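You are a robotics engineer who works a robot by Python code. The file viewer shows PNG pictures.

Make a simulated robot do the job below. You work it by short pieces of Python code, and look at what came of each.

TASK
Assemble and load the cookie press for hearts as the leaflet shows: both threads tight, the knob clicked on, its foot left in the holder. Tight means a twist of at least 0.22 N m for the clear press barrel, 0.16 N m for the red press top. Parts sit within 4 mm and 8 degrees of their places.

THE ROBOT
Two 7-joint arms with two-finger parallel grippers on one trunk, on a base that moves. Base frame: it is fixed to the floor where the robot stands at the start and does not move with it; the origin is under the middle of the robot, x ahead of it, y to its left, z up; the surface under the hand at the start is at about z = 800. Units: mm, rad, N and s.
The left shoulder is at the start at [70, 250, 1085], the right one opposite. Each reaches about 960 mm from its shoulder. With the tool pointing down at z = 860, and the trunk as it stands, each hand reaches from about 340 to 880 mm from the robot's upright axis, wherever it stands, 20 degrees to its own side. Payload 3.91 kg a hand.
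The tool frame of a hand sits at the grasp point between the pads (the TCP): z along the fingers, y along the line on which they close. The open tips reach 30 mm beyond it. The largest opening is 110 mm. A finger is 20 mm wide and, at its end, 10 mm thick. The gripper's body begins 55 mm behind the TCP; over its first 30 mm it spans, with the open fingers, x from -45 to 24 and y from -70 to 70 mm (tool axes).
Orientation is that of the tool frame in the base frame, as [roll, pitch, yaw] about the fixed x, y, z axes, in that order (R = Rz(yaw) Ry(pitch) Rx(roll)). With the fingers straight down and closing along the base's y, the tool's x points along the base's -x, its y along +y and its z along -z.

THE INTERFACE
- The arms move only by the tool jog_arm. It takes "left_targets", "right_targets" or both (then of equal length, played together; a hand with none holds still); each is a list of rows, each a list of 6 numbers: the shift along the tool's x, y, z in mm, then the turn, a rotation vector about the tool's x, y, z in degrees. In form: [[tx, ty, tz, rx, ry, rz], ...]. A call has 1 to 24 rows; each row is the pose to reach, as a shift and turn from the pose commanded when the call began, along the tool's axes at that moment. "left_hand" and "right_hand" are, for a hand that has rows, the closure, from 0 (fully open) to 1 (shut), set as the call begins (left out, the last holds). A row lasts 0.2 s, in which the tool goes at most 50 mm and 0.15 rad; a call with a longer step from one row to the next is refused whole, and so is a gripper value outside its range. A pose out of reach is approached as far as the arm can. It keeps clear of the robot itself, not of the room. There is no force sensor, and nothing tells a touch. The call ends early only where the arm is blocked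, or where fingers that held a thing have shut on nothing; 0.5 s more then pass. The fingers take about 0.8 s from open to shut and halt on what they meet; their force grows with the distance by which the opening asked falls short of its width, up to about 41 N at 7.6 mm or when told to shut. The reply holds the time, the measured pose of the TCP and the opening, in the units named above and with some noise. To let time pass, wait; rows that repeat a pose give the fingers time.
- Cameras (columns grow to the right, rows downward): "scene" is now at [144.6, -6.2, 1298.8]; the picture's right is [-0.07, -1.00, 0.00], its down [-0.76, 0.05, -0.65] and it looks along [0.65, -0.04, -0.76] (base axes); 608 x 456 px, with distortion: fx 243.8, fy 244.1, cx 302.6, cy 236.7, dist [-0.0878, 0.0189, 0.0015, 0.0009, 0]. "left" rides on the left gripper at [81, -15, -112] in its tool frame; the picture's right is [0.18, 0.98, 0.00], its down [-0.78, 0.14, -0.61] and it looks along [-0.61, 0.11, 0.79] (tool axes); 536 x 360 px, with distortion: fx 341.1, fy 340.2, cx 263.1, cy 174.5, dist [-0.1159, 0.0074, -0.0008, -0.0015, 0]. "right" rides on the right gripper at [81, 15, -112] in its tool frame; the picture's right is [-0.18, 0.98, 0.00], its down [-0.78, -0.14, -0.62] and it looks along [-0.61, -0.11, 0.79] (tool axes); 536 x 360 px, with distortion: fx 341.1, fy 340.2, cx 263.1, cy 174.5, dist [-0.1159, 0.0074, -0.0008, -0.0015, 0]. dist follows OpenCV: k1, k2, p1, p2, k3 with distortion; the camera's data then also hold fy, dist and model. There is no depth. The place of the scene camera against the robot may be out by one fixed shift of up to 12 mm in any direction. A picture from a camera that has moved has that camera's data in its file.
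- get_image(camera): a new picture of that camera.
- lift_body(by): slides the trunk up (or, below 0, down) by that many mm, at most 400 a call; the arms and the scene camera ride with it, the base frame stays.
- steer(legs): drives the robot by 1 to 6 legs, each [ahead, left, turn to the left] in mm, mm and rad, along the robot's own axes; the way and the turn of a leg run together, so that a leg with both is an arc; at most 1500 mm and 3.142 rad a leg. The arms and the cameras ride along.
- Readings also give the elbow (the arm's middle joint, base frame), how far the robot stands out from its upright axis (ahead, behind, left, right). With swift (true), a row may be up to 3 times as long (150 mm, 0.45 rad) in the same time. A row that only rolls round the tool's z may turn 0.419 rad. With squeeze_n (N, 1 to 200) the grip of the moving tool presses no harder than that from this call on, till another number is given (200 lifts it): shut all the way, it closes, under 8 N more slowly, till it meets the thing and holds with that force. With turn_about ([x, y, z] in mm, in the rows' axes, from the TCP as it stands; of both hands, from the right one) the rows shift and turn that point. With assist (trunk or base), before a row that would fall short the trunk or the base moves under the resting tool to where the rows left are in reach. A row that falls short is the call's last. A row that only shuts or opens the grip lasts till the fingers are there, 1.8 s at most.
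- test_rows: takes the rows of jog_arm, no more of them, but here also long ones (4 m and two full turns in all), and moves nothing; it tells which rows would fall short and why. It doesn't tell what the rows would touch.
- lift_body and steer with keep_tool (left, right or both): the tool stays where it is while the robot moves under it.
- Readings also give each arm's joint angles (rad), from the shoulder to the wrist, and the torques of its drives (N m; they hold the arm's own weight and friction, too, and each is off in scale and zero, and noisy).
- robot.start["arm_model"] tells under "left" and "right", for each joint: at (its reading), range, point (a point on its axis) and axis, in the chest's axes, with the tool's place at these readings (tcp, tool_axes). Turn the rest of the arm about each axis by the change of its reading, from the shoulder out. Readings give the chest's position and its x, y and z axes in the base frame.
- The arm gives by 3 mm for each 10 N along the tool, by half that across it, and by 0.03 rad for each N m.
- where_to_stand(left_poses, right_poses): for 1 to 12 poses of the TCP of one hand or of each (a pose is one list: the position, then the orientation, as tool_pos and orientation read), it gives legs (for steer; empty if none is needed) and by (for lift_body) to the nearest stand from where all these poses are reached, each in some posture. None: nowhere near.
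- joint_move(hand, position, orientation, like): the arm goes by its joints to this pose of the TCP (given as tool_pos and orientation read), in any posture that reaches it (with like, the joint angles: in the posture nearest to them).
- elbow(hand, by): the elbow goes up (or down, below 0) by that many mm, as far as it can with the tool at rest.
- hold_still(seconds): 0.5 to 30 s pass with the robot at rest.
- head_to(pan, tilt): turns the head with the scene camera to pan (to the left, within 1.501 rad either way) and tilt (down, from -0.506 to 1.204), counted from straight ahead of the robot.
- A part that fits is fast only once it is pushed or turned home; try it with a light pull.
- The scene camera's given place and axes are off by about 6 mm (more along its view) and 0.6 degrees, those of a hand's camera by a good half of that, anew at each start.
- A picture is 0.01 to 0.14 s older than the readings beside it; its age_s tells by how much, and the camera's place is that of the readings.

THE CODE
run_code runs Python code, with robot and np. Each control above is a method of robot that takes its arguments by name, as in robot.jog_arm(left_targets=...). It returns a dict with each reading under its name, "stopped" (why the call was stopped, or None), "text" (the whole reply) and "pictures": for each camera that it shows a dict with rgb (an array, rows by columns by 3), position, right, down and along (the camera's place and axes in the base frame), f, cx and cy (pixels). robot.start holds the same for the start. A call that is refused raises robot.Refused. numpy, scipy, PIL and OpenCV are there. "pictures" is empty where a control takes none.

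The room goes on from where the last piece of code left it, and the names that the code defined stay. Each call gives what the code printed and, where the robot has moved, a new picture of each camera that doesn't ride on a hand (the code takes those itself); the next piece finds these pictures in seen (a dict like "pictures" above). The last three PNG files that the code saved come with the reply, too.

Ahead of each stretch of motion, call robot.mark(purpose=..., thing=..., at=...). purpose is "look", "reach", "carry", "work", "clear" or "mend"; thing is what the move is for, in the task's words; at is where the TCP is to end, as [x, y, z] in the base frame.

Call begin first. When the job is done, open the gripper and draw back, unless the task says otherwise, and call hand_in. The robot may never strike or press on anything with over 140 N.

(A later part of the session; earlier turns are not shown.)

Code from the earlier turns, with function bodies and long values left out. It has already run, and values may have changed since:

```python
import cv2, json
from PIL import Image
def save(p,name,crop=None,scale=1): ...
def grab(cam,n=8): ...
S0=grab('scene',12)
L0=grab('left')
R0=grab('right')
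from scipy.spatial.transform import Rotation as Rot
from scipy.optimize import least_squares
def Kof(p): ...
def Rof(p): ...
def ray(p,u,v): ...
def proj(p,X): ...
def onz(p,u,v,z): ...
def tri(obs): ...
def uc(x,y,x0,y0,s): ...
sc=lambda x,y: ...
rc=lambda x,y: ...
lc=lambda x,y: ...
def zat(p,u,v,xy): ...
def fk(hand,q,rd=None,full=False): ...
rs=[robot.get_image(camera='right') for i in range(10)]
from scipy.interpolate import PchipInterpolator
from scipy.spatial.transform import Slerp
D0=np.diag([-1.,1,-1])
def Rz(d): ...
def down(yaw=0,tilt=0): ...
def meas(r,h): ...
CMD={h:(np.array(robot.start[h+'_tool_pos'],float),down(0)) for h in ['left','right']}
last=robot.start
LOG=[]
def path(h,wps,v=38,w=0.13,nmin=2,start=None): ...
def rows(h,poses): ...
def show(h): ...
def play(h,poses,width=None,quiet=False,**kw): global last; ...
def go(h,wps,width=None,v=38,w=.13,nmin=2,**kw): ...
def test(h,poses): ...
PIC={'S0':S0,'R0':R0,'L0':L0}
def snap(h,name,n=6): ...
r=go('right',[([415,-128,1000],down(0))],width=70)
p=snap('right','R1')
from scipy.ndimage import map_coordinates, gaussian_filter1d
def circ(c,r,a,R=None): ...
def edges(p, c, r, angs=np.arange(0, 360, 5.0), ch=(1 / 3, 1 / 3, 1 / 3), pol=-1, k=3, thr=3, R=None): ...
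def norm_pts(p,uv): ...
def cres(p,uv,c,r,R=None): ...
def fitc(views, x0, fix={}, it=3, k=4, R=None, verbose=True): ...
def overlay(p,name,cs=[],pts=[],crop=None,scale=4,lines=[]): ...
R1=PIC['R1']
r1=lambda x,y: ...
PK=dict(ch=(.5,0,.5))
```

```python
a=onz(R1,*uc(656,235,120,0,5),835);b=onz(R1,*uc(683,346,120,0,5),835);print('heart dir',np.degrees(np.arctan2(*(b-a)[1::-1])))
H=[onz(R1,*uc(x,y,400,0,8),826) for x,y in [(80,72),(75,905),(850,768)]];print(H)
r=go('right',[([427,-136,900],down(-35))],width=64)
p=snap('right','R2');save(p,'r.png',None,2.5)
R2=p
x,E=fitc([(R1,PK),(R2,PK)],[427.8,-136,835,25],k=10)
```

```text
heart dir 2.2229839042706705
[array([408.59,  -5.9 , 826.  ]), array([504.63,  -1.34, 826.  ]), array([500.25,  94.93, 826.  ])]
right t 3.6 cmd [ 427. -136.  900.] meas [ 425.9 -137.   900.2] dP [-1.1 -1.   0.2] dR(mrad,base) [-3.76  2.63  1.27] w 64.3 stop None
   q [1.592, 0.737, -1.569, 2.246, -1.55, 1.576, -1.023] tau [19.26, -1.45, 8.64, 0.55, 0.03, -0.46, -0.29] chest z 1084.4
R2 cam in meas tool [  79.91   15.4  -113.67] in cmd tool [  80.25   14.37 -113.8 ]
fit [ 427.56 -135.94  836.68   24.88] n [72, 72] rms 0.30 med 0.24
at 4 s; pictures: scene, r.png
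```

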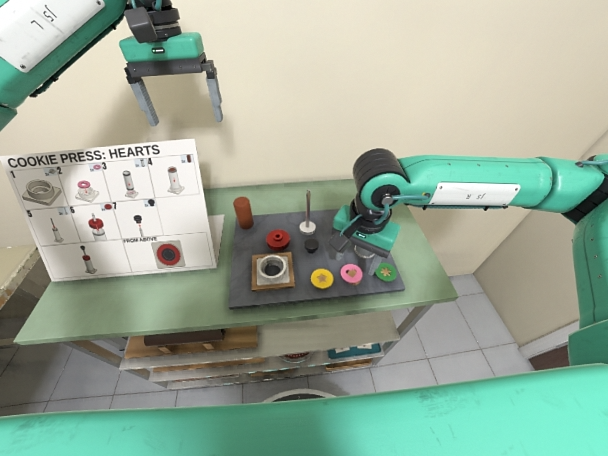

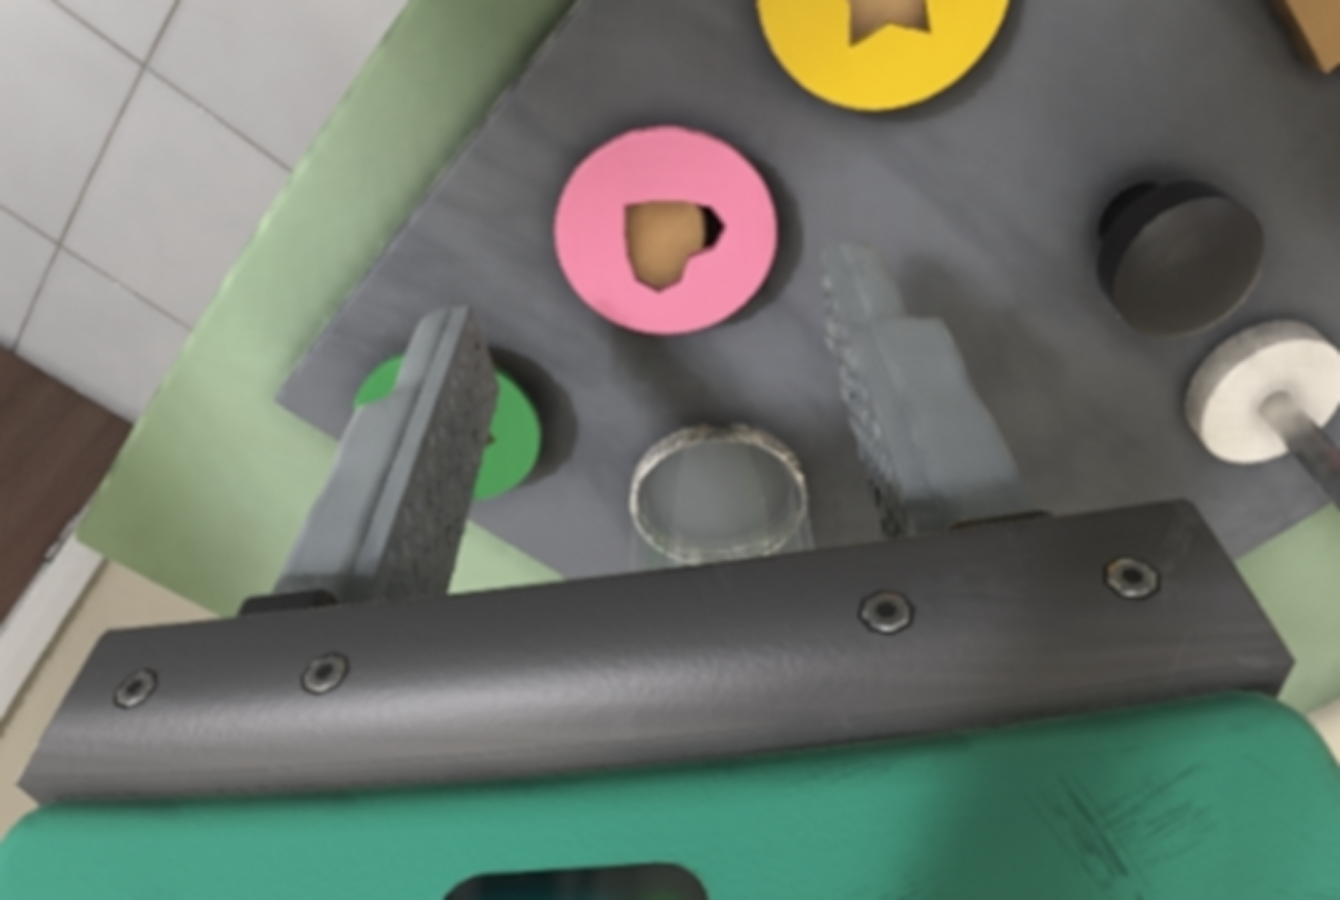

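```python
MN={'right':np.array([[-0.18,0.98,0],[-0.78,-0.14,-0.62],[-0.61,-0.11,0.79]]).T}
for n in ['R1','R2']:
    p=PIC[n];P,R=meas(p['rd'],'right');print((R.T@Rof(p)).T*1000)
R0['rd']=robot.start;L0['rd']=robot.start
def fingers(P,R,w):
    return [np.array([[10,s*w/2,-30],[10,s*w/2,30],[-10,s*w/2,30],[-10,s*w/2,-30]])@R.T+P for s in(-1,1)]+[np.array([[10,s*w/2,30],[10,s*(w/2+10),30]])@R.T+P for s in(-1,1)]
for n in ['R0','R1']:
    p=PIC[n];P,R=meas(p['rd'],'right');P=p['position']-R@np.array([79.7,15.1,-112.9])
    overlay(p,n+'.png',lines=fingers(P,R,p['rd']['right_width']),crop=(90,70,460,220),scale=4)
save(R2,'r.png',(150,30,380,200),6)
```

```text
[[-177.89  984.05    2.25]
 [-776.27 -138.93 -614.9 ]
 [-604.78 -111.14  788.6 ]]
[[-179.42  983.77    0.18]
 [-774.52 -141.15 -616.6 ]
 [-606.57 -110.77  787.27]]
at 4 s; pictures: R0.png, R1.png, r.png
```

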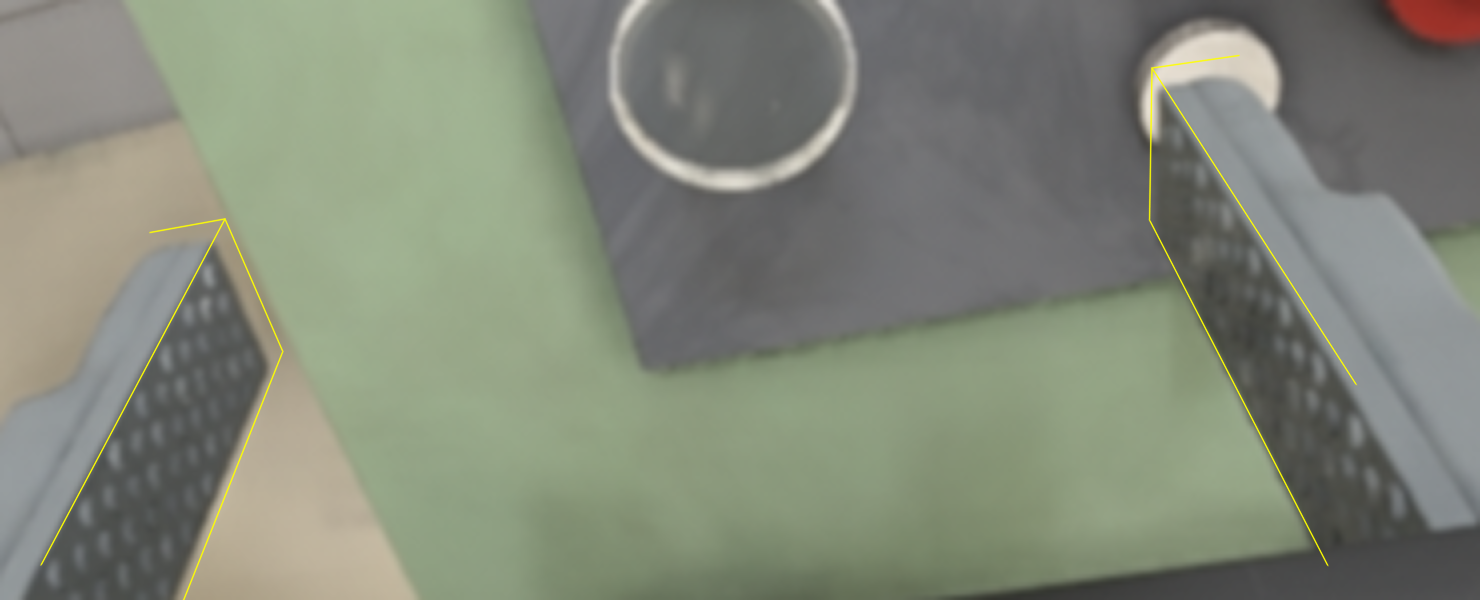

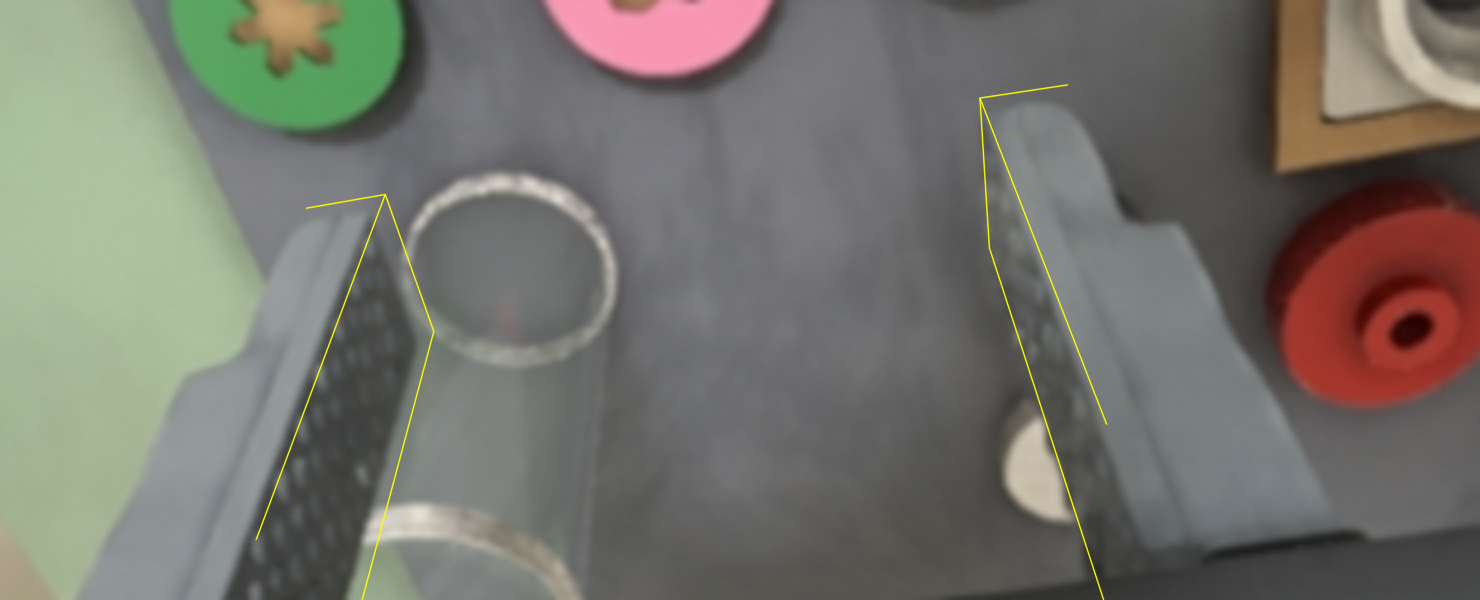

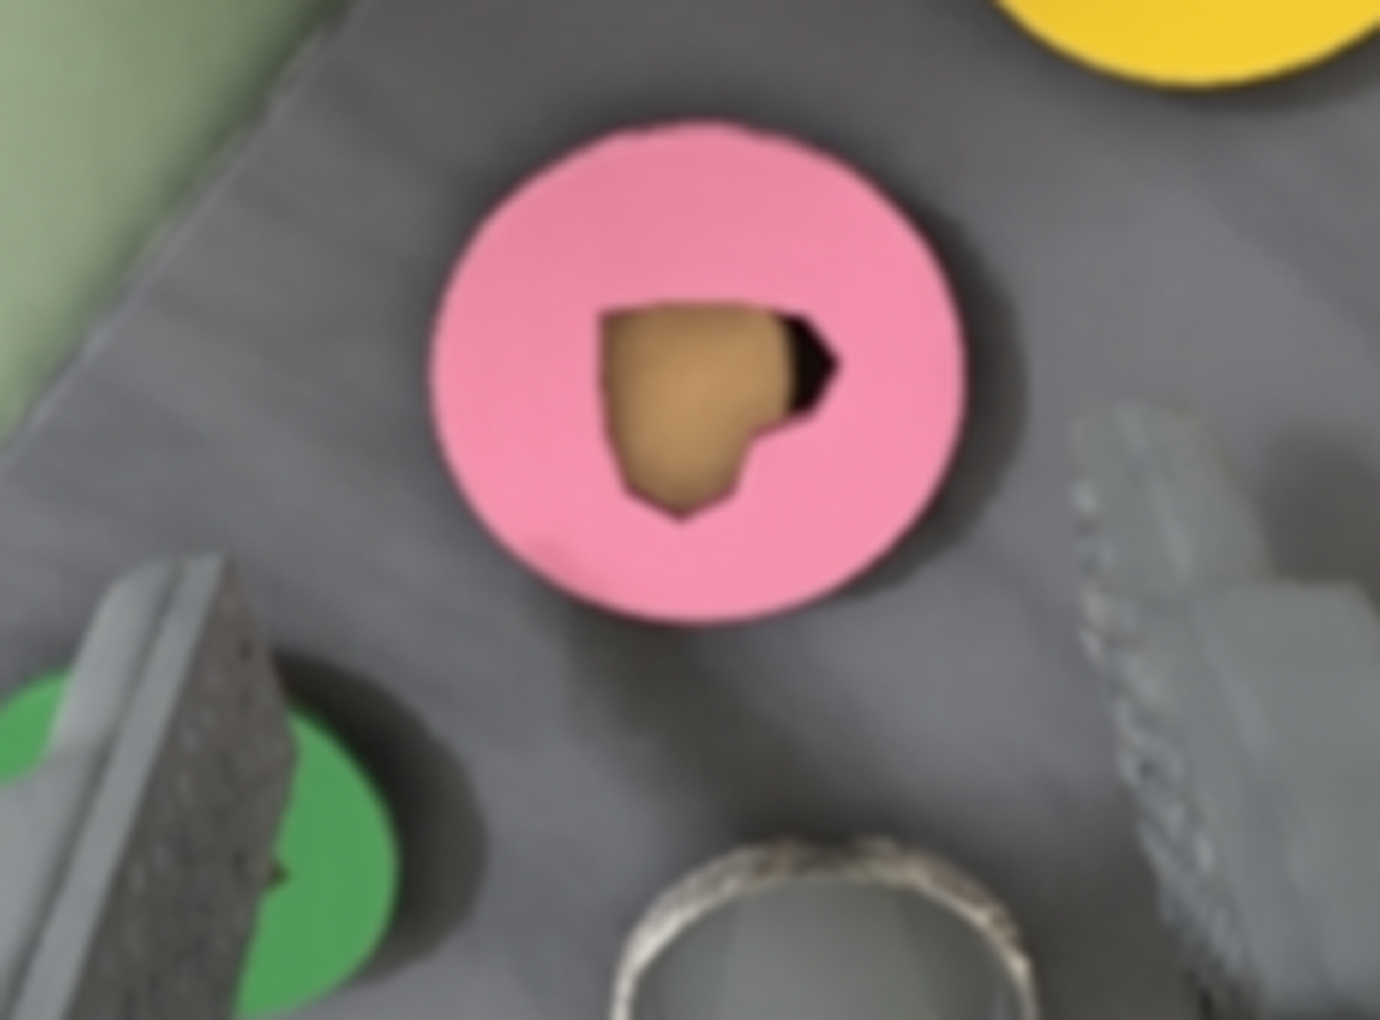

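```python
def tiles(items,name,half=28,scale=9,cols=3):
    T=[]
    for p,(u,v) in items:
        u=int(u);v=int(v);im=np.pad(p['rgb'],((half,half),(half,half),(0,0)),mode='edge')[v:v+2*half,u:u+2*half].astype(float)
        lo,hi=np.percentile(im,[1,99]);im=np.clip((im-lo)/(hi-lo)*255,0,255).astype(np.uint8)
        im=cv2.resize(im,None,fx=scale,fy=scale,interpolation=cv2.INTER_CUBIC);T.append(im)
    while len(T)%cols:T.append(0*T[0])
    Image.fromarray(np.vstack([np.hstack(T[i:i+cols]) for i in range(0,len(T),cols)])).save(name)
    W=2*half*scale
    def back(x,y):
        i=int(y//W)*cols+int(x//W);p,(u,v)=items[i];return (p,)+uc(x%W,y%W,int(u)-half,int(v)-half,scale)
    return back
bk=tiles([(R0,(148,146)),(R1,(186,138)),(R2,(192,138)),(R0,(382,108)),(R1,(340,115)),(R2,(332,115))],'t.png',half=28,scale=8)
```

```text
at 4 s; pictures: t.png
```

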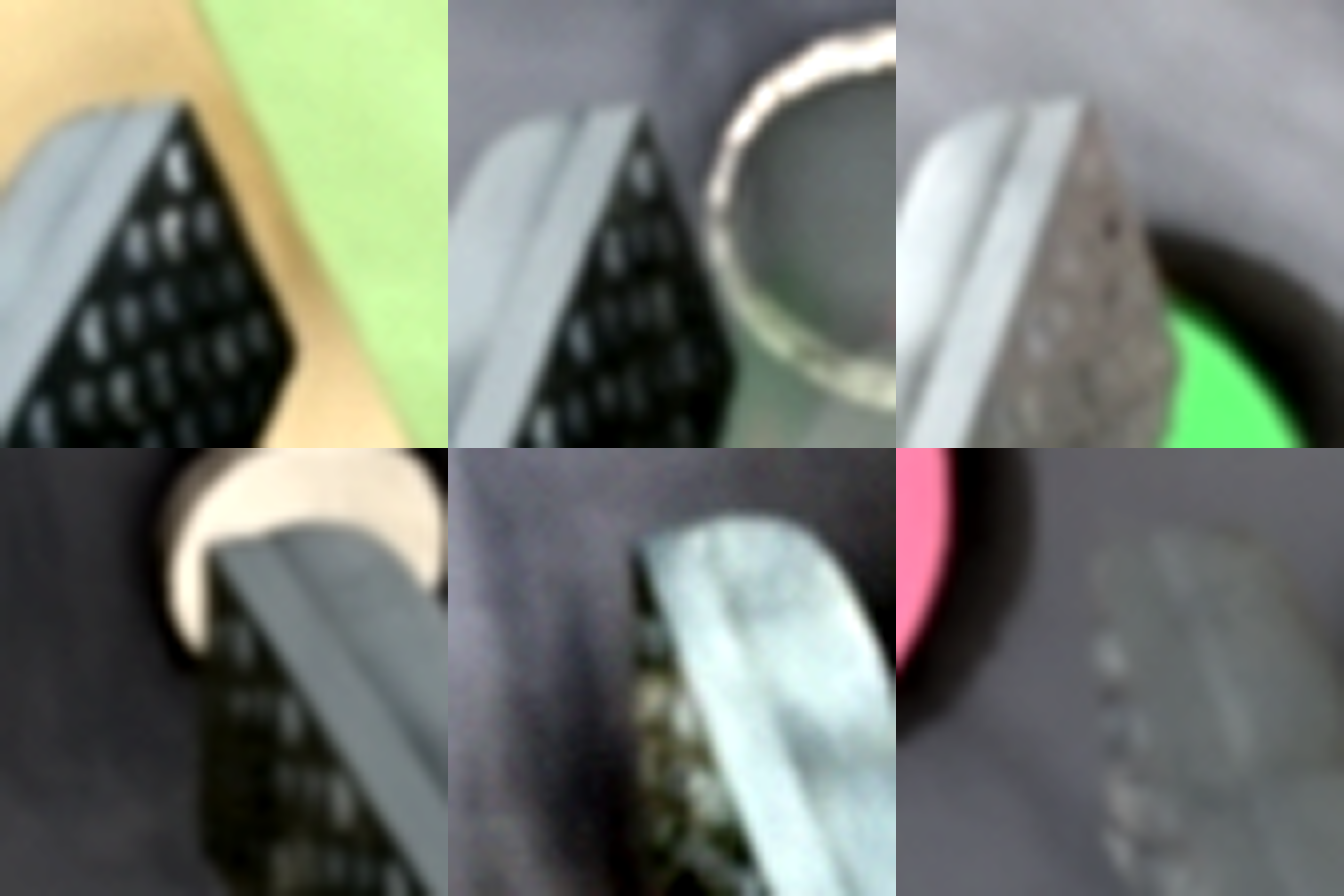

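```python
FING={'right':[(110,-1,1,bk(186,97)),(110,-1,-1,bk(298,352)),(110,1,1,bk(205,546)),(110,1,-1,bk(197,838)),(70,-1,1,bk(645,102)),(70,-1,-1,bk(738,362)),(70,1,1,bk(628,543)),(64,-1,1,bk(1088,93)),(64,-1,-1,bk(1180,352)),(64,1,1,bk(1090,549))]}
r2=lambda x,y:(R2,)+uc(x,y,0,0,2.5)
CIR={};PTS={}
def addc(name,picn,x0,fix={},**kw):
    k=kw.pop('k',6);x,E=fitc([(PIC[picn],kw)],x0,{2:x0[2],**fix},k=k)
    CIR.setdefault(name,{'x':x,'obs':{}})['obs'][picn]=E[0];return x,E[0]
for n in ['R1','R2']: addc('pink',n,[427.6,-136,836.7,24.9],**PK)
YL=dict(ch=(.6,.4,0))
addc('yellow','R1',[418.8,-67.5,836.7,25],**YL);addc('yellow','R2',[418.8,-67.5,836.7,25],**YL)
addc('footo','R1',[451.4,41.2,846.7,31],k=3);addc('footi','R1',[451.4,41.2,846.7,26],pol=1,k=3)
def addp(name,obs):
    d=PTS.setdefault(name,{'obs':{}})
    for p,u,v in obs: d['obs'][[n for n in PIC if PIC[n] is p][0]]=np.array([u,v])
    d['x'],e=tri([(PIC[n],)+tuple(uv) for n,uv in d['obs'].items()]);print(name,d['x'],e)
addp('hc',[rc(941,95),(R1,)+uc(72,907,400,0,8),r2(1326,72)])
addp('redhole',[rc(1054,238),r1(1106,380)])
addp('matc',[r1(273,94),r2(277,402)])
addp('htip',[(R1,)+uc(657,233,120,0,5),(R2,)+uc(598,312,150,30,6)])
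addp('bbot',[rc(284,181),r1(543,343),r2(719,494)])
def givenmount(h):
    ts=[];Rs=[]
    for n,p in PIC.items():
        if p['cam']==h: P,R=meas(p['rd'],h);ts.append(R.T@(p['position']-P));Rs.append(R.T@Rof(p))
    return np.mean(ts,0),Rot.from_matrix(Rs).mean().as_matrix()
def setcam(p,C,R):
    q=dict(p);q['position']=C;q['right'],q['down'],q['along']=R.T;return q
MOUNT={};ADJ={}
rv=lambda v:Rot.from_rotvec(v).as_matrix()
def bundle(h,sp=.3,sr=.001,verbose=True):
    tg,Rg=givenmount(h)
    cs=[c for c in CIR if any(PIC[n]['cam']==h for n in CIR[c]['obs'])];ps=[c for c in PTS if sum(PIC[n]['cam']==h for n in PTS[c]['obs'])>1]
    names=[n for n in PIC if PIC[n]['cam']==h and (any(n in CIR[c]['obs'] for c in cs) or any(n in PTS[c]['obs'] for c in ps))]
    T0={}
    for n in names: R=Rof(PIC[n])@Rg.T;T0[n]=(PIC[n]['position']-R@tg,R)
    x0=np.r_[np.zeros(7),np.zeros(6*len(names)),np.ravel([CIR[c]['x'] for c in cs]),np.ravel([PTS[c]['x'] for c in ps])]
    o=7+6*len(names)
    def unpack(x):
        t=tg+x[:3];Rm=rv(x[3:6]/1000)@Rg;V={}
        for i,n in enumerate(names):
            d=x[7+6*i:13+6*i];P=T0[n][0]+d[:3];R=rv(d[3:]/1000)@T0[n][1];V[n]=setcam(PIC[n],P+R@t,R@Rm);V[n]['tool']=(P,R)
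        return t,Rm,V
    def f(x):
        t,Rm,V=unpack(x);res=[x[:3]/2.5,x[3:6]/5,[x[6]/1.],(x[7:o].reshape(-1,6)/np.r_[[sp]*3,[sr*1000]*3]).ravel(),(x[o:]-x0[o:])/30]
        for w,sy,sx,(p,u,v) in FING[h]: res.append((proj(setcam(p,t,Rm),[sx*(9.5+x[6]),sy*w/2,30])[0]-[u,v])/.5)
        for i,c in enumerate(cs):
            z=x[o+4*i:o+4*i+4]
            for n,e in CIR[c]['obs'].items():
                if n in V: res.append(cres(V[n],e[::2],z,z[3])/.4)
        for i,c in enumerate(ps):
            z=x[o+4*len(cs)+3*i:][:3]
            for n,e in PTS[c]['obs'].items():
                if n in V: res.append((proj(V[n],z)[0]-e)/PTS[c].get('s',.6))
        return np.concatenate(res)
    s=least_squares(f,x0,loss='soft_l1',f_scale=2,max_nfev=25);x=s.x;sd=np.sqrt(np.diag(np.linalg.inv(s.jac.T@s.jac)))
    t,Rm,V=unpack(x);MOUNT[h]=(t,Rm,tg,Rg);ADJ.update(V)
    print('given',tg,'true',t,'+-',sd[:3],'rot',x[3:6],'+-',sd[3:6],'halfw',9.5+x[6],'cost',s.cost,len(s.fun))
    if verbose:
        for i,n in enumerate(names): print(n,x[7+6*i:13+6*i])
    for i,c in enumerate(cs): CIR[c]['x']=x[o+4*i:o+4*i+4];print(c,CIR[c]['x'],'+-',sd[o+4*i:o+4*i+4])
    for i,c in enumerate(ps): PTS[c]['x']=x[o+4*len(cs)+3*i:][:3];verbose and print(c,PTS[c]['x'])
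PTS['bbot']['s']=1.5
bundle('right')
```

```text
fit [ 427.25 -135.93  836.7    24.86] n [72] rms 0.16 med 0.09
fit [ 427.72 -135.95  836.7    24.91] n [72] rms 0.21 med 0.11
fit [418.74 -67.86 836.7   24.94] n [70] rms 0.13 med 0.07
fit [419.37 -67.68 836.7   24.95] n [33] rms 0.06 med 0.04
fit [452.24  41.03 846.7   31.35] n [72] rms 0.29 med 0.09
fit [452.26  41.07 846.7   25.83] n [72] rms 0.15 med 0.10
hc [504.02  -1.7  828.48] [1.01, 0.97, 0.17]
redhole [546.89  32.   839.37] [0.93, 0.93]
matc [ 389.25 -255.06  819.89] [0.25, 0.25]
htip [ 414.83 -135.76  839.76] [0.11, 0.11]
bbot [ 502.3  -188.1   822.53] [0.22, 0.61, 0.41]
given [  79.74   15.13 -112.87] true [  79.15   16.27 -108.2 ] +- [0.42 0.49 0.34] rot [ 4.07 -0.31 -1.95] +- [2.45 2.66 2.19] halfw 9.374183600649724 cost 32.54695771202112 296
R0 [-0.01 -0.12 -0.07 -0.55  0.07 -0.05]
R1 [ 0.25  0.09  0.13  0.5  -0.45 -0.2 ]
R2 [-0.24  0.03 -0.06  0.02  0.38  0.35]
pink [ 427.96 -135.49  833.12   24.78] +- [0.53 0.45 1.3  0.15]
yellow [419.55 -67.59 832.49  24.9 ] +- [0.7  0.34 1.91 0.2 ]
footo [451.35  39.41 845.33  30.91] +- [10.7  13.85 24.22  2.86]
footi [451.37  39.42 845.32  25.45] +- [10.71 13.87 24.26  2.36]
hc [504.64  -1.48 822.93]
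redhole [546.56  31.33 835.46]
matc [ 390.19 -254.4   816.6 ]
htip [ 415.26 -135.24  836.56]
bbot [ 503.56 -188.19  817.4 ]
at 4 s; pictures: none, as the robot has not moved
```

```python
def cal(p):
    t,Rm,tg,Rg=MOUNT[p['cam']];R=Rof(p)@Rg.T;P=p['position']-R@tg;q=setcam(p,P+R@t,R@Rm);q['tool']=(P,R);return q
A1,A2=ADJ['R1'],ADJ['R2']
for zm in [810,813,816]:
    pts=[onz(A2,*uc(x,y,150,30,6),830) for x,y in [(778,318),(790,345),(793,375),(786,415)]]+[onz(A1,*uc(x,y,120,0,5),zm) for x,y in [(548,195),(575,163),(600,150),(630,145)]]
    pts=np.array(pts)[:,:2];s=least_squares(lambda c:np.linalg.norm(pts-c[:2],axis=1)-c[2],[423,-142,16]);print(zm,s.x,s.fun,'reach',np.linalg.norm(s.x[:2]-[428,-135.5])+s.x[2])
```

```text
810 [ 423.73 -141.77   16.45] [ 0.14  0.27  0.04 -0.4   0.17  0.04 -0.07 -0.19] reach 24.03489370296868
813 [ 423.21 -141.52   16.57] [-0.03  0.2   0.08 -0.23  0.05  0.04 -0.01 -0.1 ] reach 24.26708559645511
816 [ 422.69 -141.27   16.7 ] [-0.2   0.13  0.12 -0.06 -0.06  0.05  0.04 -0.02] reach 24.547207987968253
at 4 s; pictures: none, as the robot has not moved
```

```python
for n in ['R1','R2']:
    P,R=ADJ[n]['tool'];c=PIC[n]['cmd'];print(n,P-c[0],Rot.from_matrix(R@c[1].T).as_rotvec()*1000)
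r=go('right',[([427.6,-136.7,860.5],None)],v=20)
R3=snap('right','R3');save(R3,'r.png',(150,50,380,220),6)
def addc(name,picn,x0=None,fix=None,**kw):
    if x0 is None: x0=CIR[name]['x']
    p=PIC[picn];p=cal(p) if p['cam'] in MOUNT else p
    k=kw.pop('k',6);x,E=fitc([(p,kw)],x0,{2:x0[2]} if fix is None else fix,k=k)
    CIR.setdefault(name,{'x':x,'obs':{}})['obs'][picn]=E[0];return x,E[0]
addc('pink','R3',**PK)
bundle('right')
```

```text
R1 [-0.12  1.75 -1.55] [-0.36  2.37  0.76]
R2 [-1.3  -0.73  0.99] [-3.82  2.23  0.45]
right t 4.8 cmd [ 427.6 -136.7  860.5] meas [ 428.3 -136.3  862. ] dP [0.7 0.4 1.5] dR(mrad,base) [-5.98  2.96  2.27] w 64.3 stop None
   q [1.525, 0.731, -1.614, 2.236, -1.644, 1.536, -1.026] tau [19.72, -0.65, 8.84, 2.08, -0.13, -0.47, -0.2] chest z 1084.4
R3 cam in meas tool [  81.64   15.66 -112.99] in cmd tool [  81.45   16.95 -114.3 ]
fit [ 426.64 -133.46  833.12   24.51] n [72] rms 0.43 med 0.20
given [  80.21   15.26 -112.9 ] true [  78.02   16.06 -108.86] +- [0.39 0.45 0.33] rot [ 3.58  7.02 -2.32] +- [2.28 2.45 2.15] halfw 9.334606369786744 cost 57.30482308744903 338
R0 [ 0.02 -0.1  -0.05 -0.44 -0.01 -0.06]
R1 [ 0.16  0.15  0.23  0.74 -0.6  -0.39]
R2 [-0.61  0.6  -0.65  0.12  0.57  0.55]
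R3 [ 0.29 -0.76  0.31 -0.01  0.38 -0.  ]
pink [ 428.22 -135.8   830.86   24.97] +- [0.44 0.42 1.   0.13]
yellow [419.71 -67.34 830.53  25.08] +- [0.62 0.37 1.65 0.18]
footo [451.    39.41 845.19  30.89] +- [10.51 13.86 24.28  2.86]
footi [451.03  39.42 845.18  25.44] +- [10.53 13.88 24.32  2.36]
hc [502.99  -2.02 824.32]
redhole [544.7   30.36 836.6 ]
matc [ 390.14 -256.02  813.66]
htip [ 415.37 -135.51  834.7 ]
bbot [ 503.23 -188.17  816.  ]
at 5 s; pictures: scene, r.png
```

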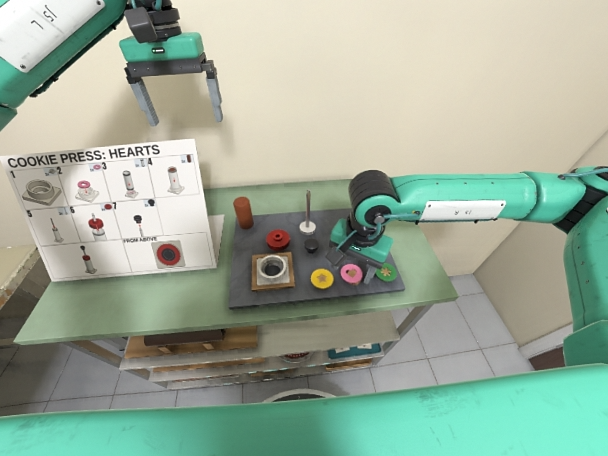

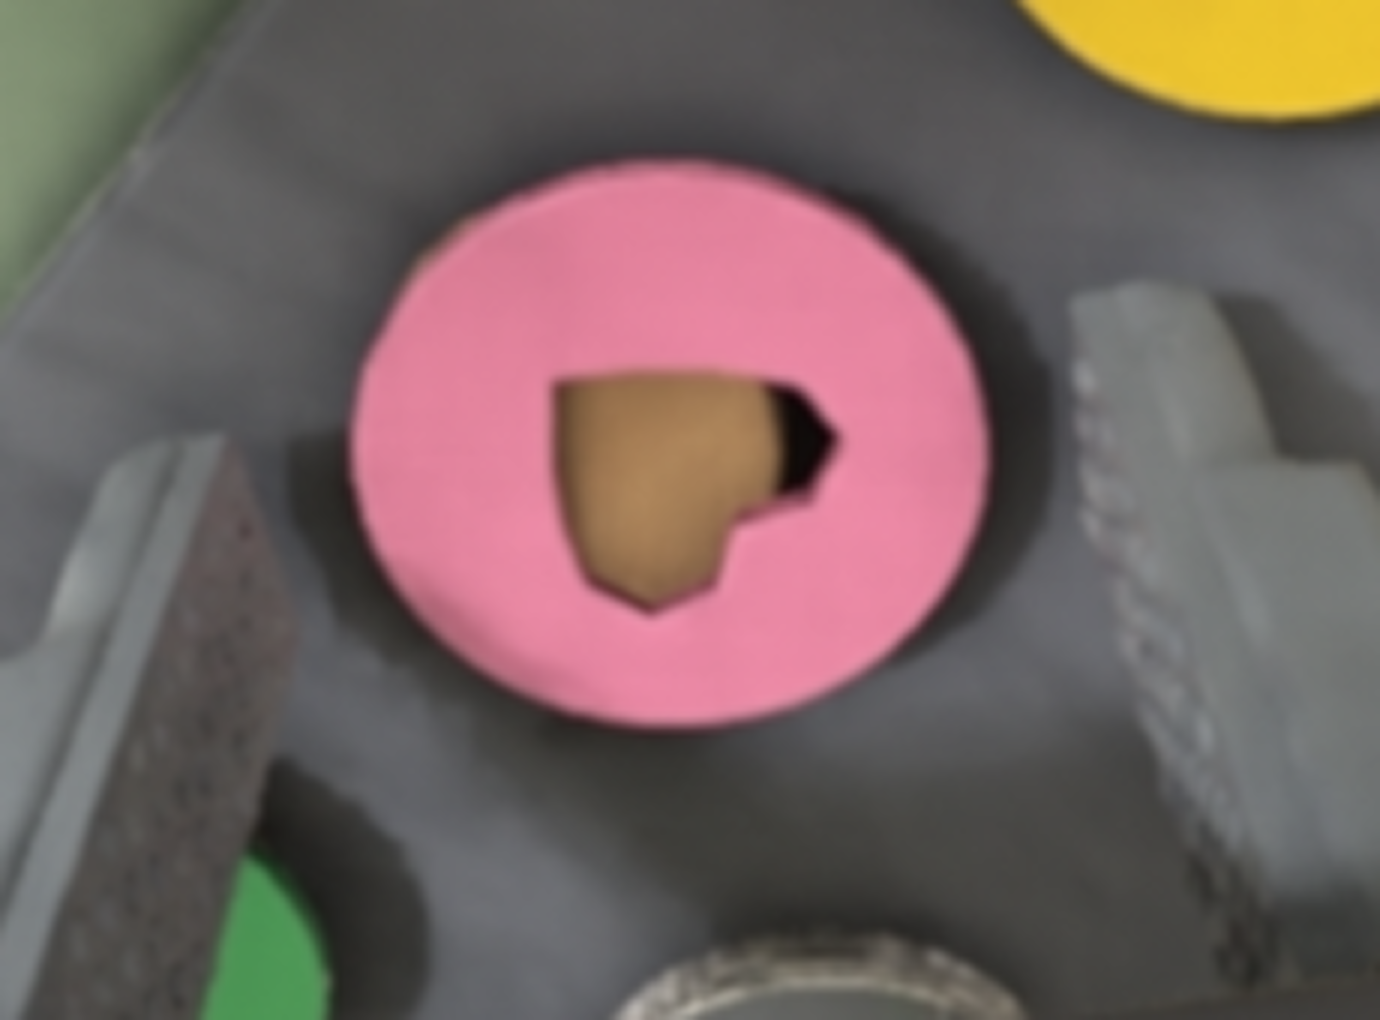

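```python
GIV={'right':np.array([80.7,15.1,-112.3]),'left':np.array([80.7,-15.1,-112.3])}
_gm=givenmount
def givenmount(h): return GIV[h],_gm(h)[1]
def prior(p):
    h=p['cam'];tg,Rg=givenmount(h);Pm,Rm_=meas(p['rd'],h);R=Rot.from_matrix([Rof(p)@Rg.T,Rm_]).mean().as_matrix()
    return (p['position']-R@tg+Pm)/2,R
def cal(p):
    t,Rm,tg,Rg=MOUNT[p['cam']];P,R=prior(p);q=setcam(p,P+R@t,R@Rm);q['tool']=(P,R);return q
def intool(p):
    t,Rm,_,_=MOUNT[p['cam']];return setcam(p,t,Rm)
def bundle(h,sp=.5,sr=.0012,verbose=True,only=None):
    tg,Rg=givenmount(h)
    cs=[c for c in CIR if any(PIC[n]['cam']==h for n in CIR[c]['obs'])];ps=[c for c in PTS if sum(PIC[n]['cam']==h for n in PTS[c]['obs'])>1]
    names=[n for n in PIC if PIC[n]['cam']==h and (any(n in CIR[c]['obs'] for c in cs) or any(n in PTS[c]['obs'] for c in ps))]
    T0={n:prior(PIC[n]) for n in names}
    x0=np.r_[np.zeros(7),np.zeros(6*len(names)),np.ravel([CIR[c]['x'] for c in cs]),np.ravel([PTS[c]['x'] for c in ps])]
    o=7+6*len(names)
    def unpack(x):
        t=tg+x[:3];Rm=rv(x[3:6]/1000)@Rg;V={}
        for i,n in enumerate(names):
            d=x[7+6*i:13+6*i];P=T0[n][0]+d[:3];R=rv(d[3:]/1000)@T0[n][1];V[n]=setcam(PIC[n],P+R@t,R@Rm);V[n]['tool']=(P,R)
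        return t,Rm,V
    def f(x):
        t,Rm,V=unpack(x);res=[x[:3]/2.5,x[3:6]/5,[x[6]/1.],(x[7:o].reshape(-1,6)/np.r_[[sp]*3,[sr*1000]*3]).ravel(),(x[o:]-x0[o:])/30]
        for w,sy,sx,(p,u,v) in FING[h]: res.append((proj(setcam(p,t,Rm),[sx*(9.5+x[6]),sy*w/2,30])[0]-[u,v])/.5)
        for i,c in enumerate(cs):
            z=x[o+4*i:o+4*i+4]
            for n,e in CIR[c]['obs'].items():
                if n in V: res.append(cres(V[n],e[::2],z,z[3])/.4)
        for i,c in enumerate(ps):
            z=x[o+4*len(cs)+3*i:][:3]
            for n,e in PTS[c]['obs'].items():
                if n in V: res.append((proj(V[n],z)[0]-e)/PTS[c].get('s',.6))
        return np.concatenate(res)
    s=least_squares(f,x0,loss='soft_l1',f_scale=2,max_nfev=10,ftol=1e-4);x=s.x;sd=np.sqrt(np.diag(np.linalg.inv(s.jac.T@s.jac)))
    t,Rm,V=unpack(x);MOUNT[h]=(t,Rm,tg,Rg);ADJ.update(V)
    print('true',t,'+-',sd[:3],'rot',x[3:6],'+-',sd[3:6],'halfw %.2f cost %.1f'%(9.5+x[6],s.cost),len(s.fun))
    for i,n in enumerate(names):
        if verbose or i>=len(names)-2: print(n,x[7+6*i:13+6*i],'tool',V[n]['tool'][0],'-cmd',V[n]['tool'][0]-PIC[n].get('cmd',V[n]['tool'])[0])
    for i,c in enumerate(cs):
        CIR[c]['x']=x[o+4*i:o+4*i+4]
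        if only is None or c in only: print(c,CIR[c]['x'],'+-',sd[o+4*i:o+4*i+4])
    for i,c in enumerate(ps): PTS[c]['x']=x[o+4*len(cs)+3*i:][:3];(verbose or (only and c in only)) and print(c,PTS[c]['x'])
addc('yellow','R3',**YL)
r2c=lambda x,y:(R2,)+uc(x,y,150,30,6);r3c=lambda x,y:(R3,)+uc(x,y,150,50,6)
addp('htip',[r3c(551,379)]);addp('h2',[r2c(843,363),r3c(843,439)]);addp('h3',[r2c(682,523),r3c(652,617)])
bundle('right')
for rr in [24.5,25]:
    x,E=fitc([(intool(R3),PK)],[0,0,30,rr],{3:rr},k=8)
```

```text
fit [420.47 -67.61 830.53  25.06] n [38] rms 0.11 med 0.07
htip [ 415.95 -136.59  834.09] [0.54, 1.08, 1.08]
h2 [ 443.45 -130.07  814.77] [0.08, 0.08]
h3 [ 443.83 -154.47  817.26] [0.06, 0.06]
true [  78.59   15.98 -108.35] +- [0.41 0.46 0.34] rot [ 2.53  2.34 -1.7 ] +- [2.35 2.59 2.17] halfw 9.34 cost 61.9 373
R0 [-0.01 -0.42 -0.22 -0.65  0.08 -0.05] tool [ 463.15 -191.05 1105.02] -cmd [0. 0. 0.]
R1 [-0.09 -0.57  0.13 -0.2   0.03 -0.23] tool [ 415.13 -126.67  999.27] -cmd [ 0.13  1.33 -0.73]
R2 [-0.31  0.5  -0.11  0.05  0.13 -0.02] tool [ 426.01 -136.65  900.81] -cmd [-0.99 -0.65  0.81]
R3 [-0.03  0.2   0.22  0.38  0.69  0.51] tool [ 428.02 -135.51  862.5 ] -cmd [0.42 1.19 2.  ]
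pink [ 428.91 -135.95  830.77   25.04] +- [0.51 0.47 1.14 0.14]
yellow [420.37 -67.37 830.67  25.11] +- [0.59 0.38 1.41 0.17]
footo [451.72  39.56 845.59  30.98] +- [10.64 13.88 24.22  2.86]
footi [451.75  39.56 845.58  25.51] +- [10.65 13.9  24.25  2.36]
hc [503.84  -2.02 824.61]
redhole [545.92  30.48 837.58]
matc [ 390.67 -256.16  813.8 ]
htip [ 416.25 -135.8   833.23]
bbot [ 503.8  -188.34  816.47]
h2 [ 442.94 -129.13  815.42]
h3 [ 443.43 -152.91  817.7 ]
fit [ 0.54  0.66 28.88 24.5 ] n [72] rms 0.44 med 0.21
fit [-1.05  0.35 31.68 25.  ] n [72] rms 0.44 med 0.21
at 5 s; pictures: none, as the robot has not moved
```

```python
def grip(h,width,sq=None,n=1):
    kw={} if sq is None else dict(squeeze_n=sq)
    return play(h,[CMD[h]]*n,width,**kw)
P,R=CMD['right']
play('right',[(P+R@np.array([-.3,-.8,3.3]),R)])
r=grip('right',0,15)
R4=snap('right','R4');save(R4,'r.png',(150,50,380,220),6)
x,E=fitc([(intool(R4),PK)],[0,0,28,25],{3:25},k=8)
```

```text
right t 5.6 cmd [ 427.39 -137.53  857.2 ] meas [ 427.4 -136.2  858.8] dP [0.01 1.33 1.6 ] dR(mrad,base) [-4.59  3.2   3.27] w 64.3 stop None
   q [1.518, 0.735, -1.62, 2.238, -1.655, 1.532, -1.028] tau [19.05, -0.2, 8.66, 1.78, -0.08, -0.47, -0.25] chest z 1084.3
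right t 7.3 cmd [ 427.39 -137.53  857.2 ] meas [ 427.4 -136.5  859.2] dP [0.01 1.03 2.  ] dR(mrad,base) [-4.66 -0.4   1.27] w 49.3 stop None
   q [1.518, 0.735, -1.618, 2.238, -1.655, 1.534, -1.028] tau [18.01, -0.35, 7.72, 1.69, 0.15, -0.49, -0.29] chest z 1084.4
R4 cam in meas tool [  80.79   15.51 -113.1 ] in cmd tool [  81.73   16.67 -114.8 ]
fit [-0.22 -0.22 28.91 25.  ] n [67] rms 0.67 med 0.29
at 7 s; pictures: scene, r.png
```

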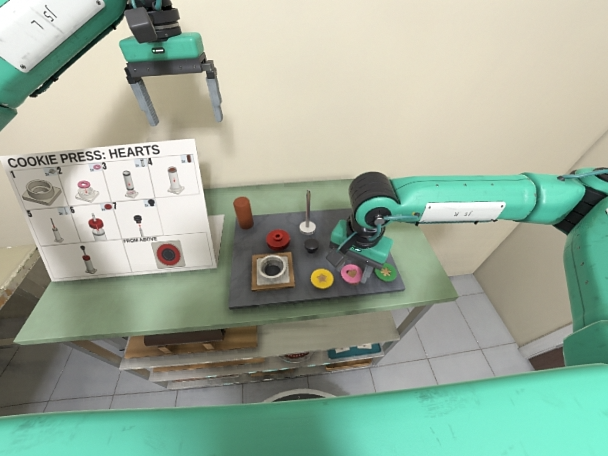

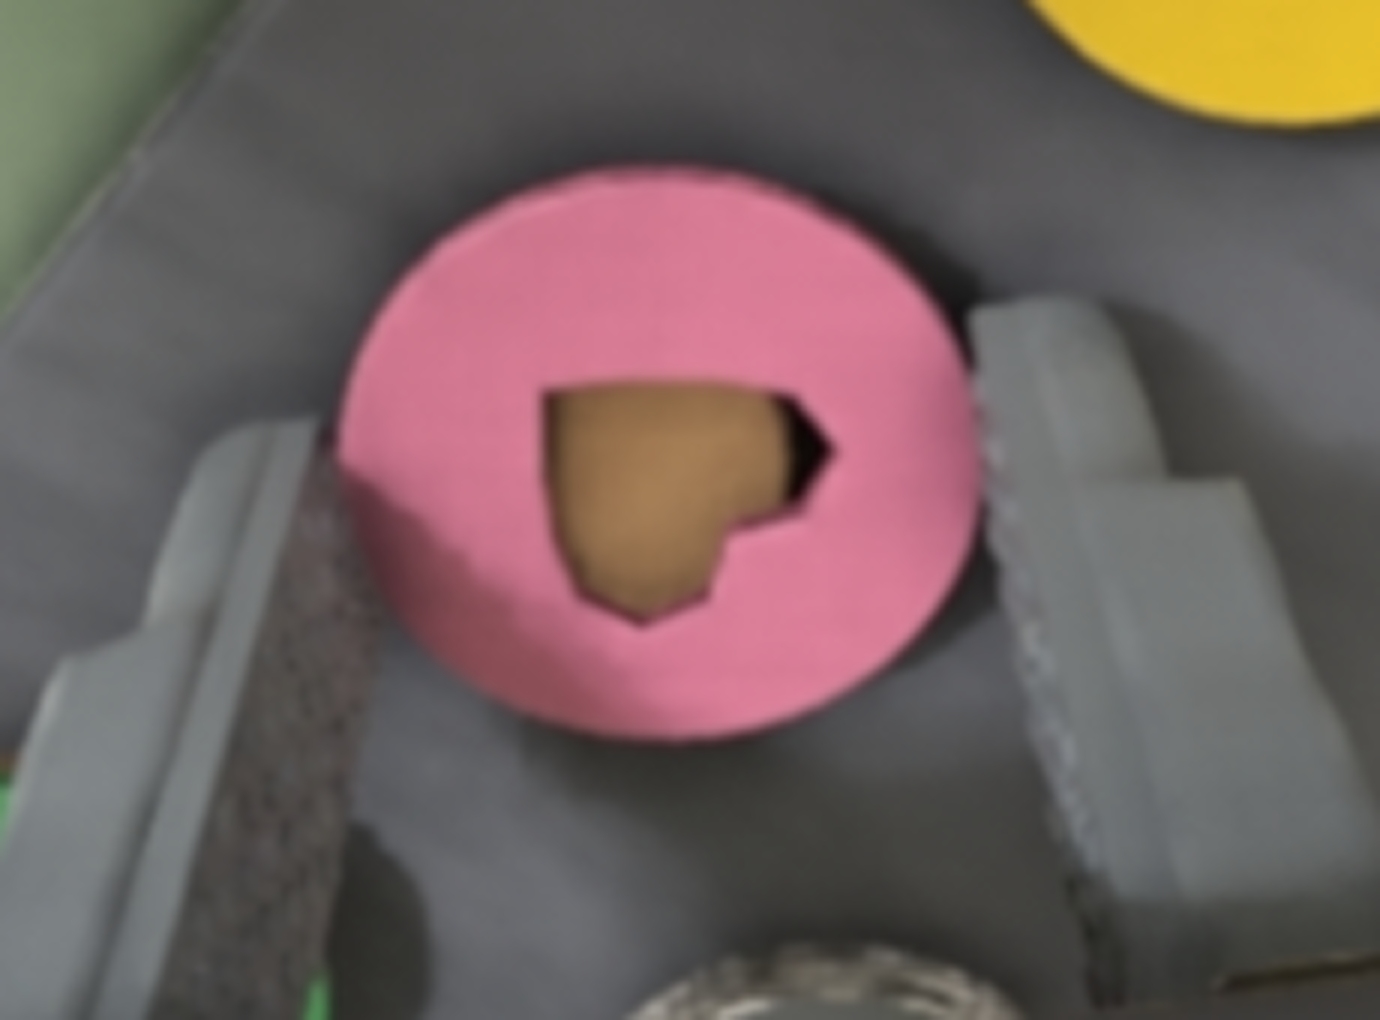

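```python
robot.mark(purpose='carry',thing='pink heart disc',at=[452,40,876])
r=go('right',[([427,-136,885],None),([424,-100,915],None),([428,0,920],None)])
R5=snap('right','R5');save(R5,'r.png',None,2.5)
x,E=fitc([(intool(R5),PK)],[0,0,28,25],{3:25},k=8)
```

```text
right t 9.6 cmd [428.  -0. 920.] meas [429.7   1.4 919.6] dP [ 1.7  1.4 -0.4] dR(mrad,base) [-5.16  2.39  1.27] w 49.3 stop None
   q [1.646, 0.349, -1.553, 2.042, -1.491, 1.581, -0.838] tau [21.62, -0.04, 9.58, 0.4, -0.08, -0.51, -0.22] chest z 1079.7
R5 cam in meas tool [  80.69   15.88 -112.87] in cmd tool [  80.24   18.53 -112.3 ]
fit [ 0.18 -0.2  28.09 25.  ] n [51] rms 0.63 med 0.18
at 10 s; pictures: scene, r.png
```

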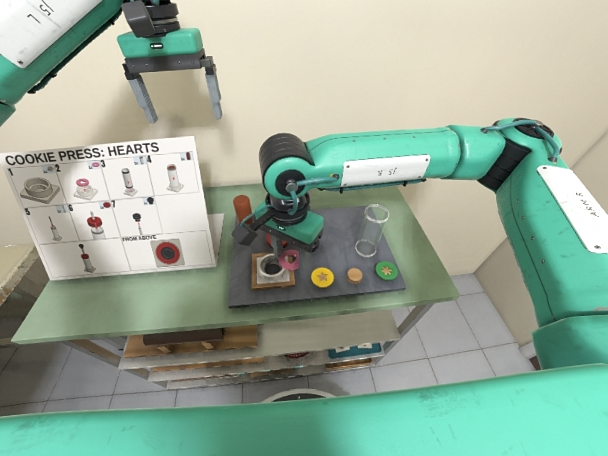

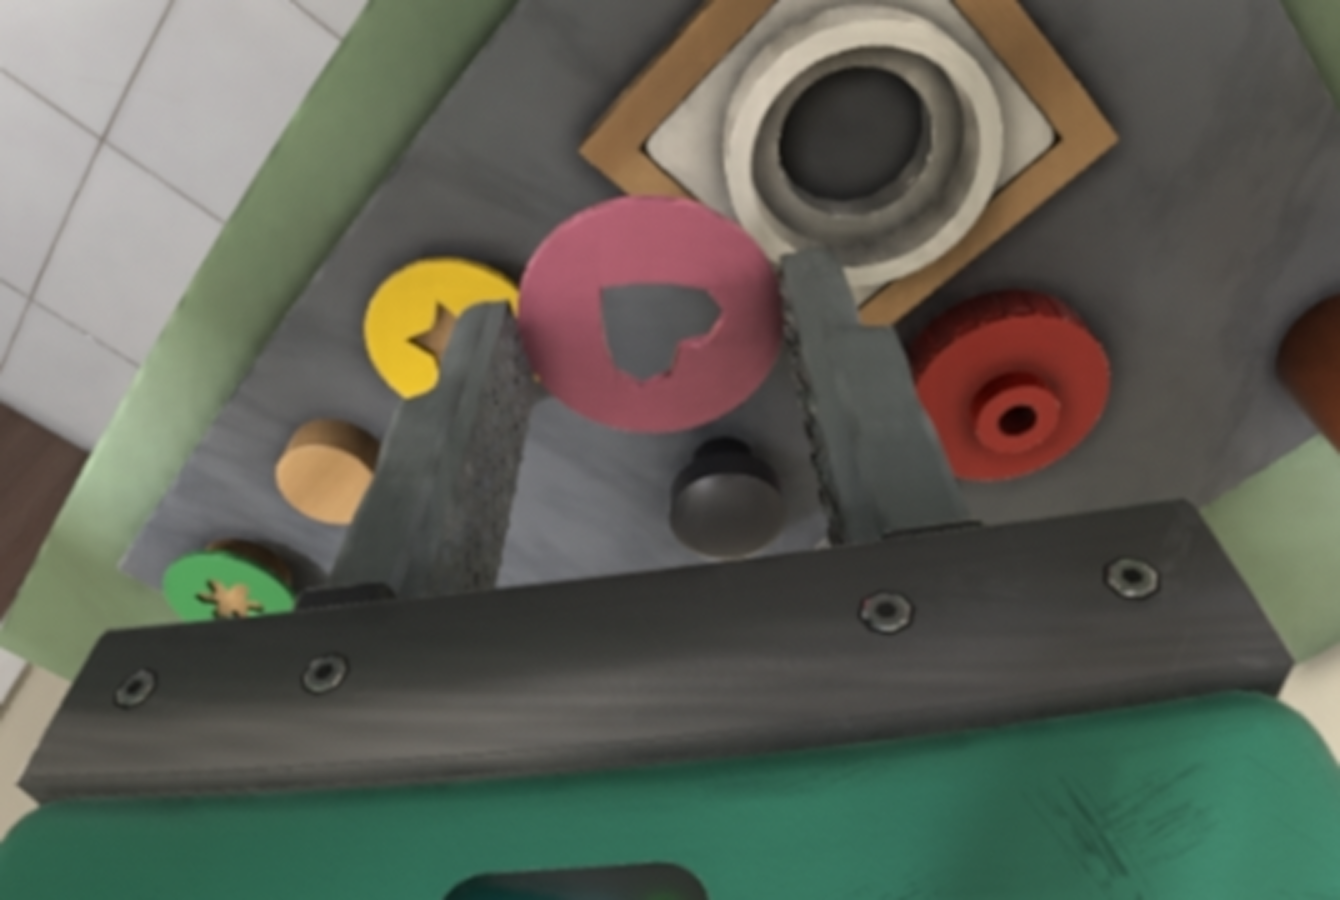

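```python
r5=lambda x,y:(R5,)+uc(x,y,0,0,2.5)
addc('footi','R5',pol=1,k=4,angs=np.arange(-45,270,5));addc('footo','R5',k=4,angs=np.arange(-30,250,5))
addc('yellow','R5',angs=np.arange(110,270,5),**YL)
addp('redhole',[r5(1017,420)]);addp('hc2',[(R1,)+uc(75,68,400,0,8),r5(578,151)]);addp('hc3',[(R1,)+uc(853,771,400,0,8),r5(1120,138)])
X,e=tri([(cal(R5),)+r5(852,134)[1:],(cal(R1),)+uc(508,452,400,0,8)]);print(X,e)
addc('ledge','R5',np.r_[X,17],pol=1,k=4);addc('ledge','R1',np.r_[X,17],pol=1,k=3,angs=np.arange(-60,170,5))
bundle('right')
overlay(ADJ['R5'],'r.png',[CIR[c]['x'] for c in ['footi','footo','ledge']],crop=(200,0,460,200),scale=5)
```

```text
fit [452.22  43.01 845.58  24.63] n [29] rms 1.12 med 0.65
fit [452.26  44.25 845.59  30.74] n [38] rms 1.42 med 0.38
fit [421.02 -66.25 830.67  25.38] n [32] rms 0.23 med 0.08
redhole [545.96  31.09 841.01] [0.98, 0.95, 0.12]
hc2 [409.06  -5.55 823.57] [0.3, 0.3]
hc3 [500.59  95.27 826.21] [0.01, 0.01]
[454.93  45.08 822.29] [0.7, 0.7]
fit [454.31  44.48 822.29  17.02] n [69] rms 0.93 med 0.70
fit [456.12  46.   822.29  18.78] n [46] rms 0.18 med 0.11
true [  78.78   15.88 -108.69] +- [0.38 0.4  0.32] rot [ 1.72  1.64 -1.47] +- [2.08 2.37 1.92] halfw 9.36 cost 375.6 507
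R0 [ 0.06 -0.26 -0.1  -0.46 -0.02 -0.06] tool [ 463.23 -190.89 1105.16] -cmd [0. 0. 0.]
R1 [ 0.25 -0.28 -0.21 -0.83  0.87 -0.3 ] tool [ 415.48 -126.38  998.94] -cmd [ 0.48  1.62 -1.06]
R2 [-0.19  0.59 -0.24  0.09  0.12  0.03] tool [ 426.15 -136.57  900.69] -cmd [-0.85 -0.57  0.69]
R3 [0.11 0.3  0.19 0.46 0.72 0.5 ] tool [ 428.18 -135.41  862.48] -cmd [0.58 1.29 1.98]
R5 [-0.41 -0.55  1.15 -0.1  -1.31 -0.18] tool [429.53   1.15 921.05] -cmd [1.53 1.15 1.05]
pink [ 428.79 -135.64  831.41   24.98] +- [0.4  0.44 0.87 0.11]
yellow [420.26 -67.2  831.4   25.06] +- [0.41 0.34 0.91 0.11]
footo [454.68  43.14 839.91  31.83] +- [0.59 0.51 1.02 0.13]
footi [453.63  41.85 842.01  25.69] +- [0.58 0.5  1.02 0.11]
ledge [453.34  44.27 826.88  17.22] +- [0.6  0.5  1.09 0.11]
hc [504.04  -1.75 824.68]
redhole [545.14  29.96 839.49]
matc [ 390.72 -255.92  813.89]
htip [ 416.36 -135.7   833.21]
bbot [ 503.97 -188.16  816.63]
h2 [ 442.7  -128.73  816.22]
h3 [ 443.15 -152.41  818.49]
hc2 [409.66  -6.21 822.88]
hc3 [499.93  93.64 825.4 ]
at 10 s; pictures: r.png
```

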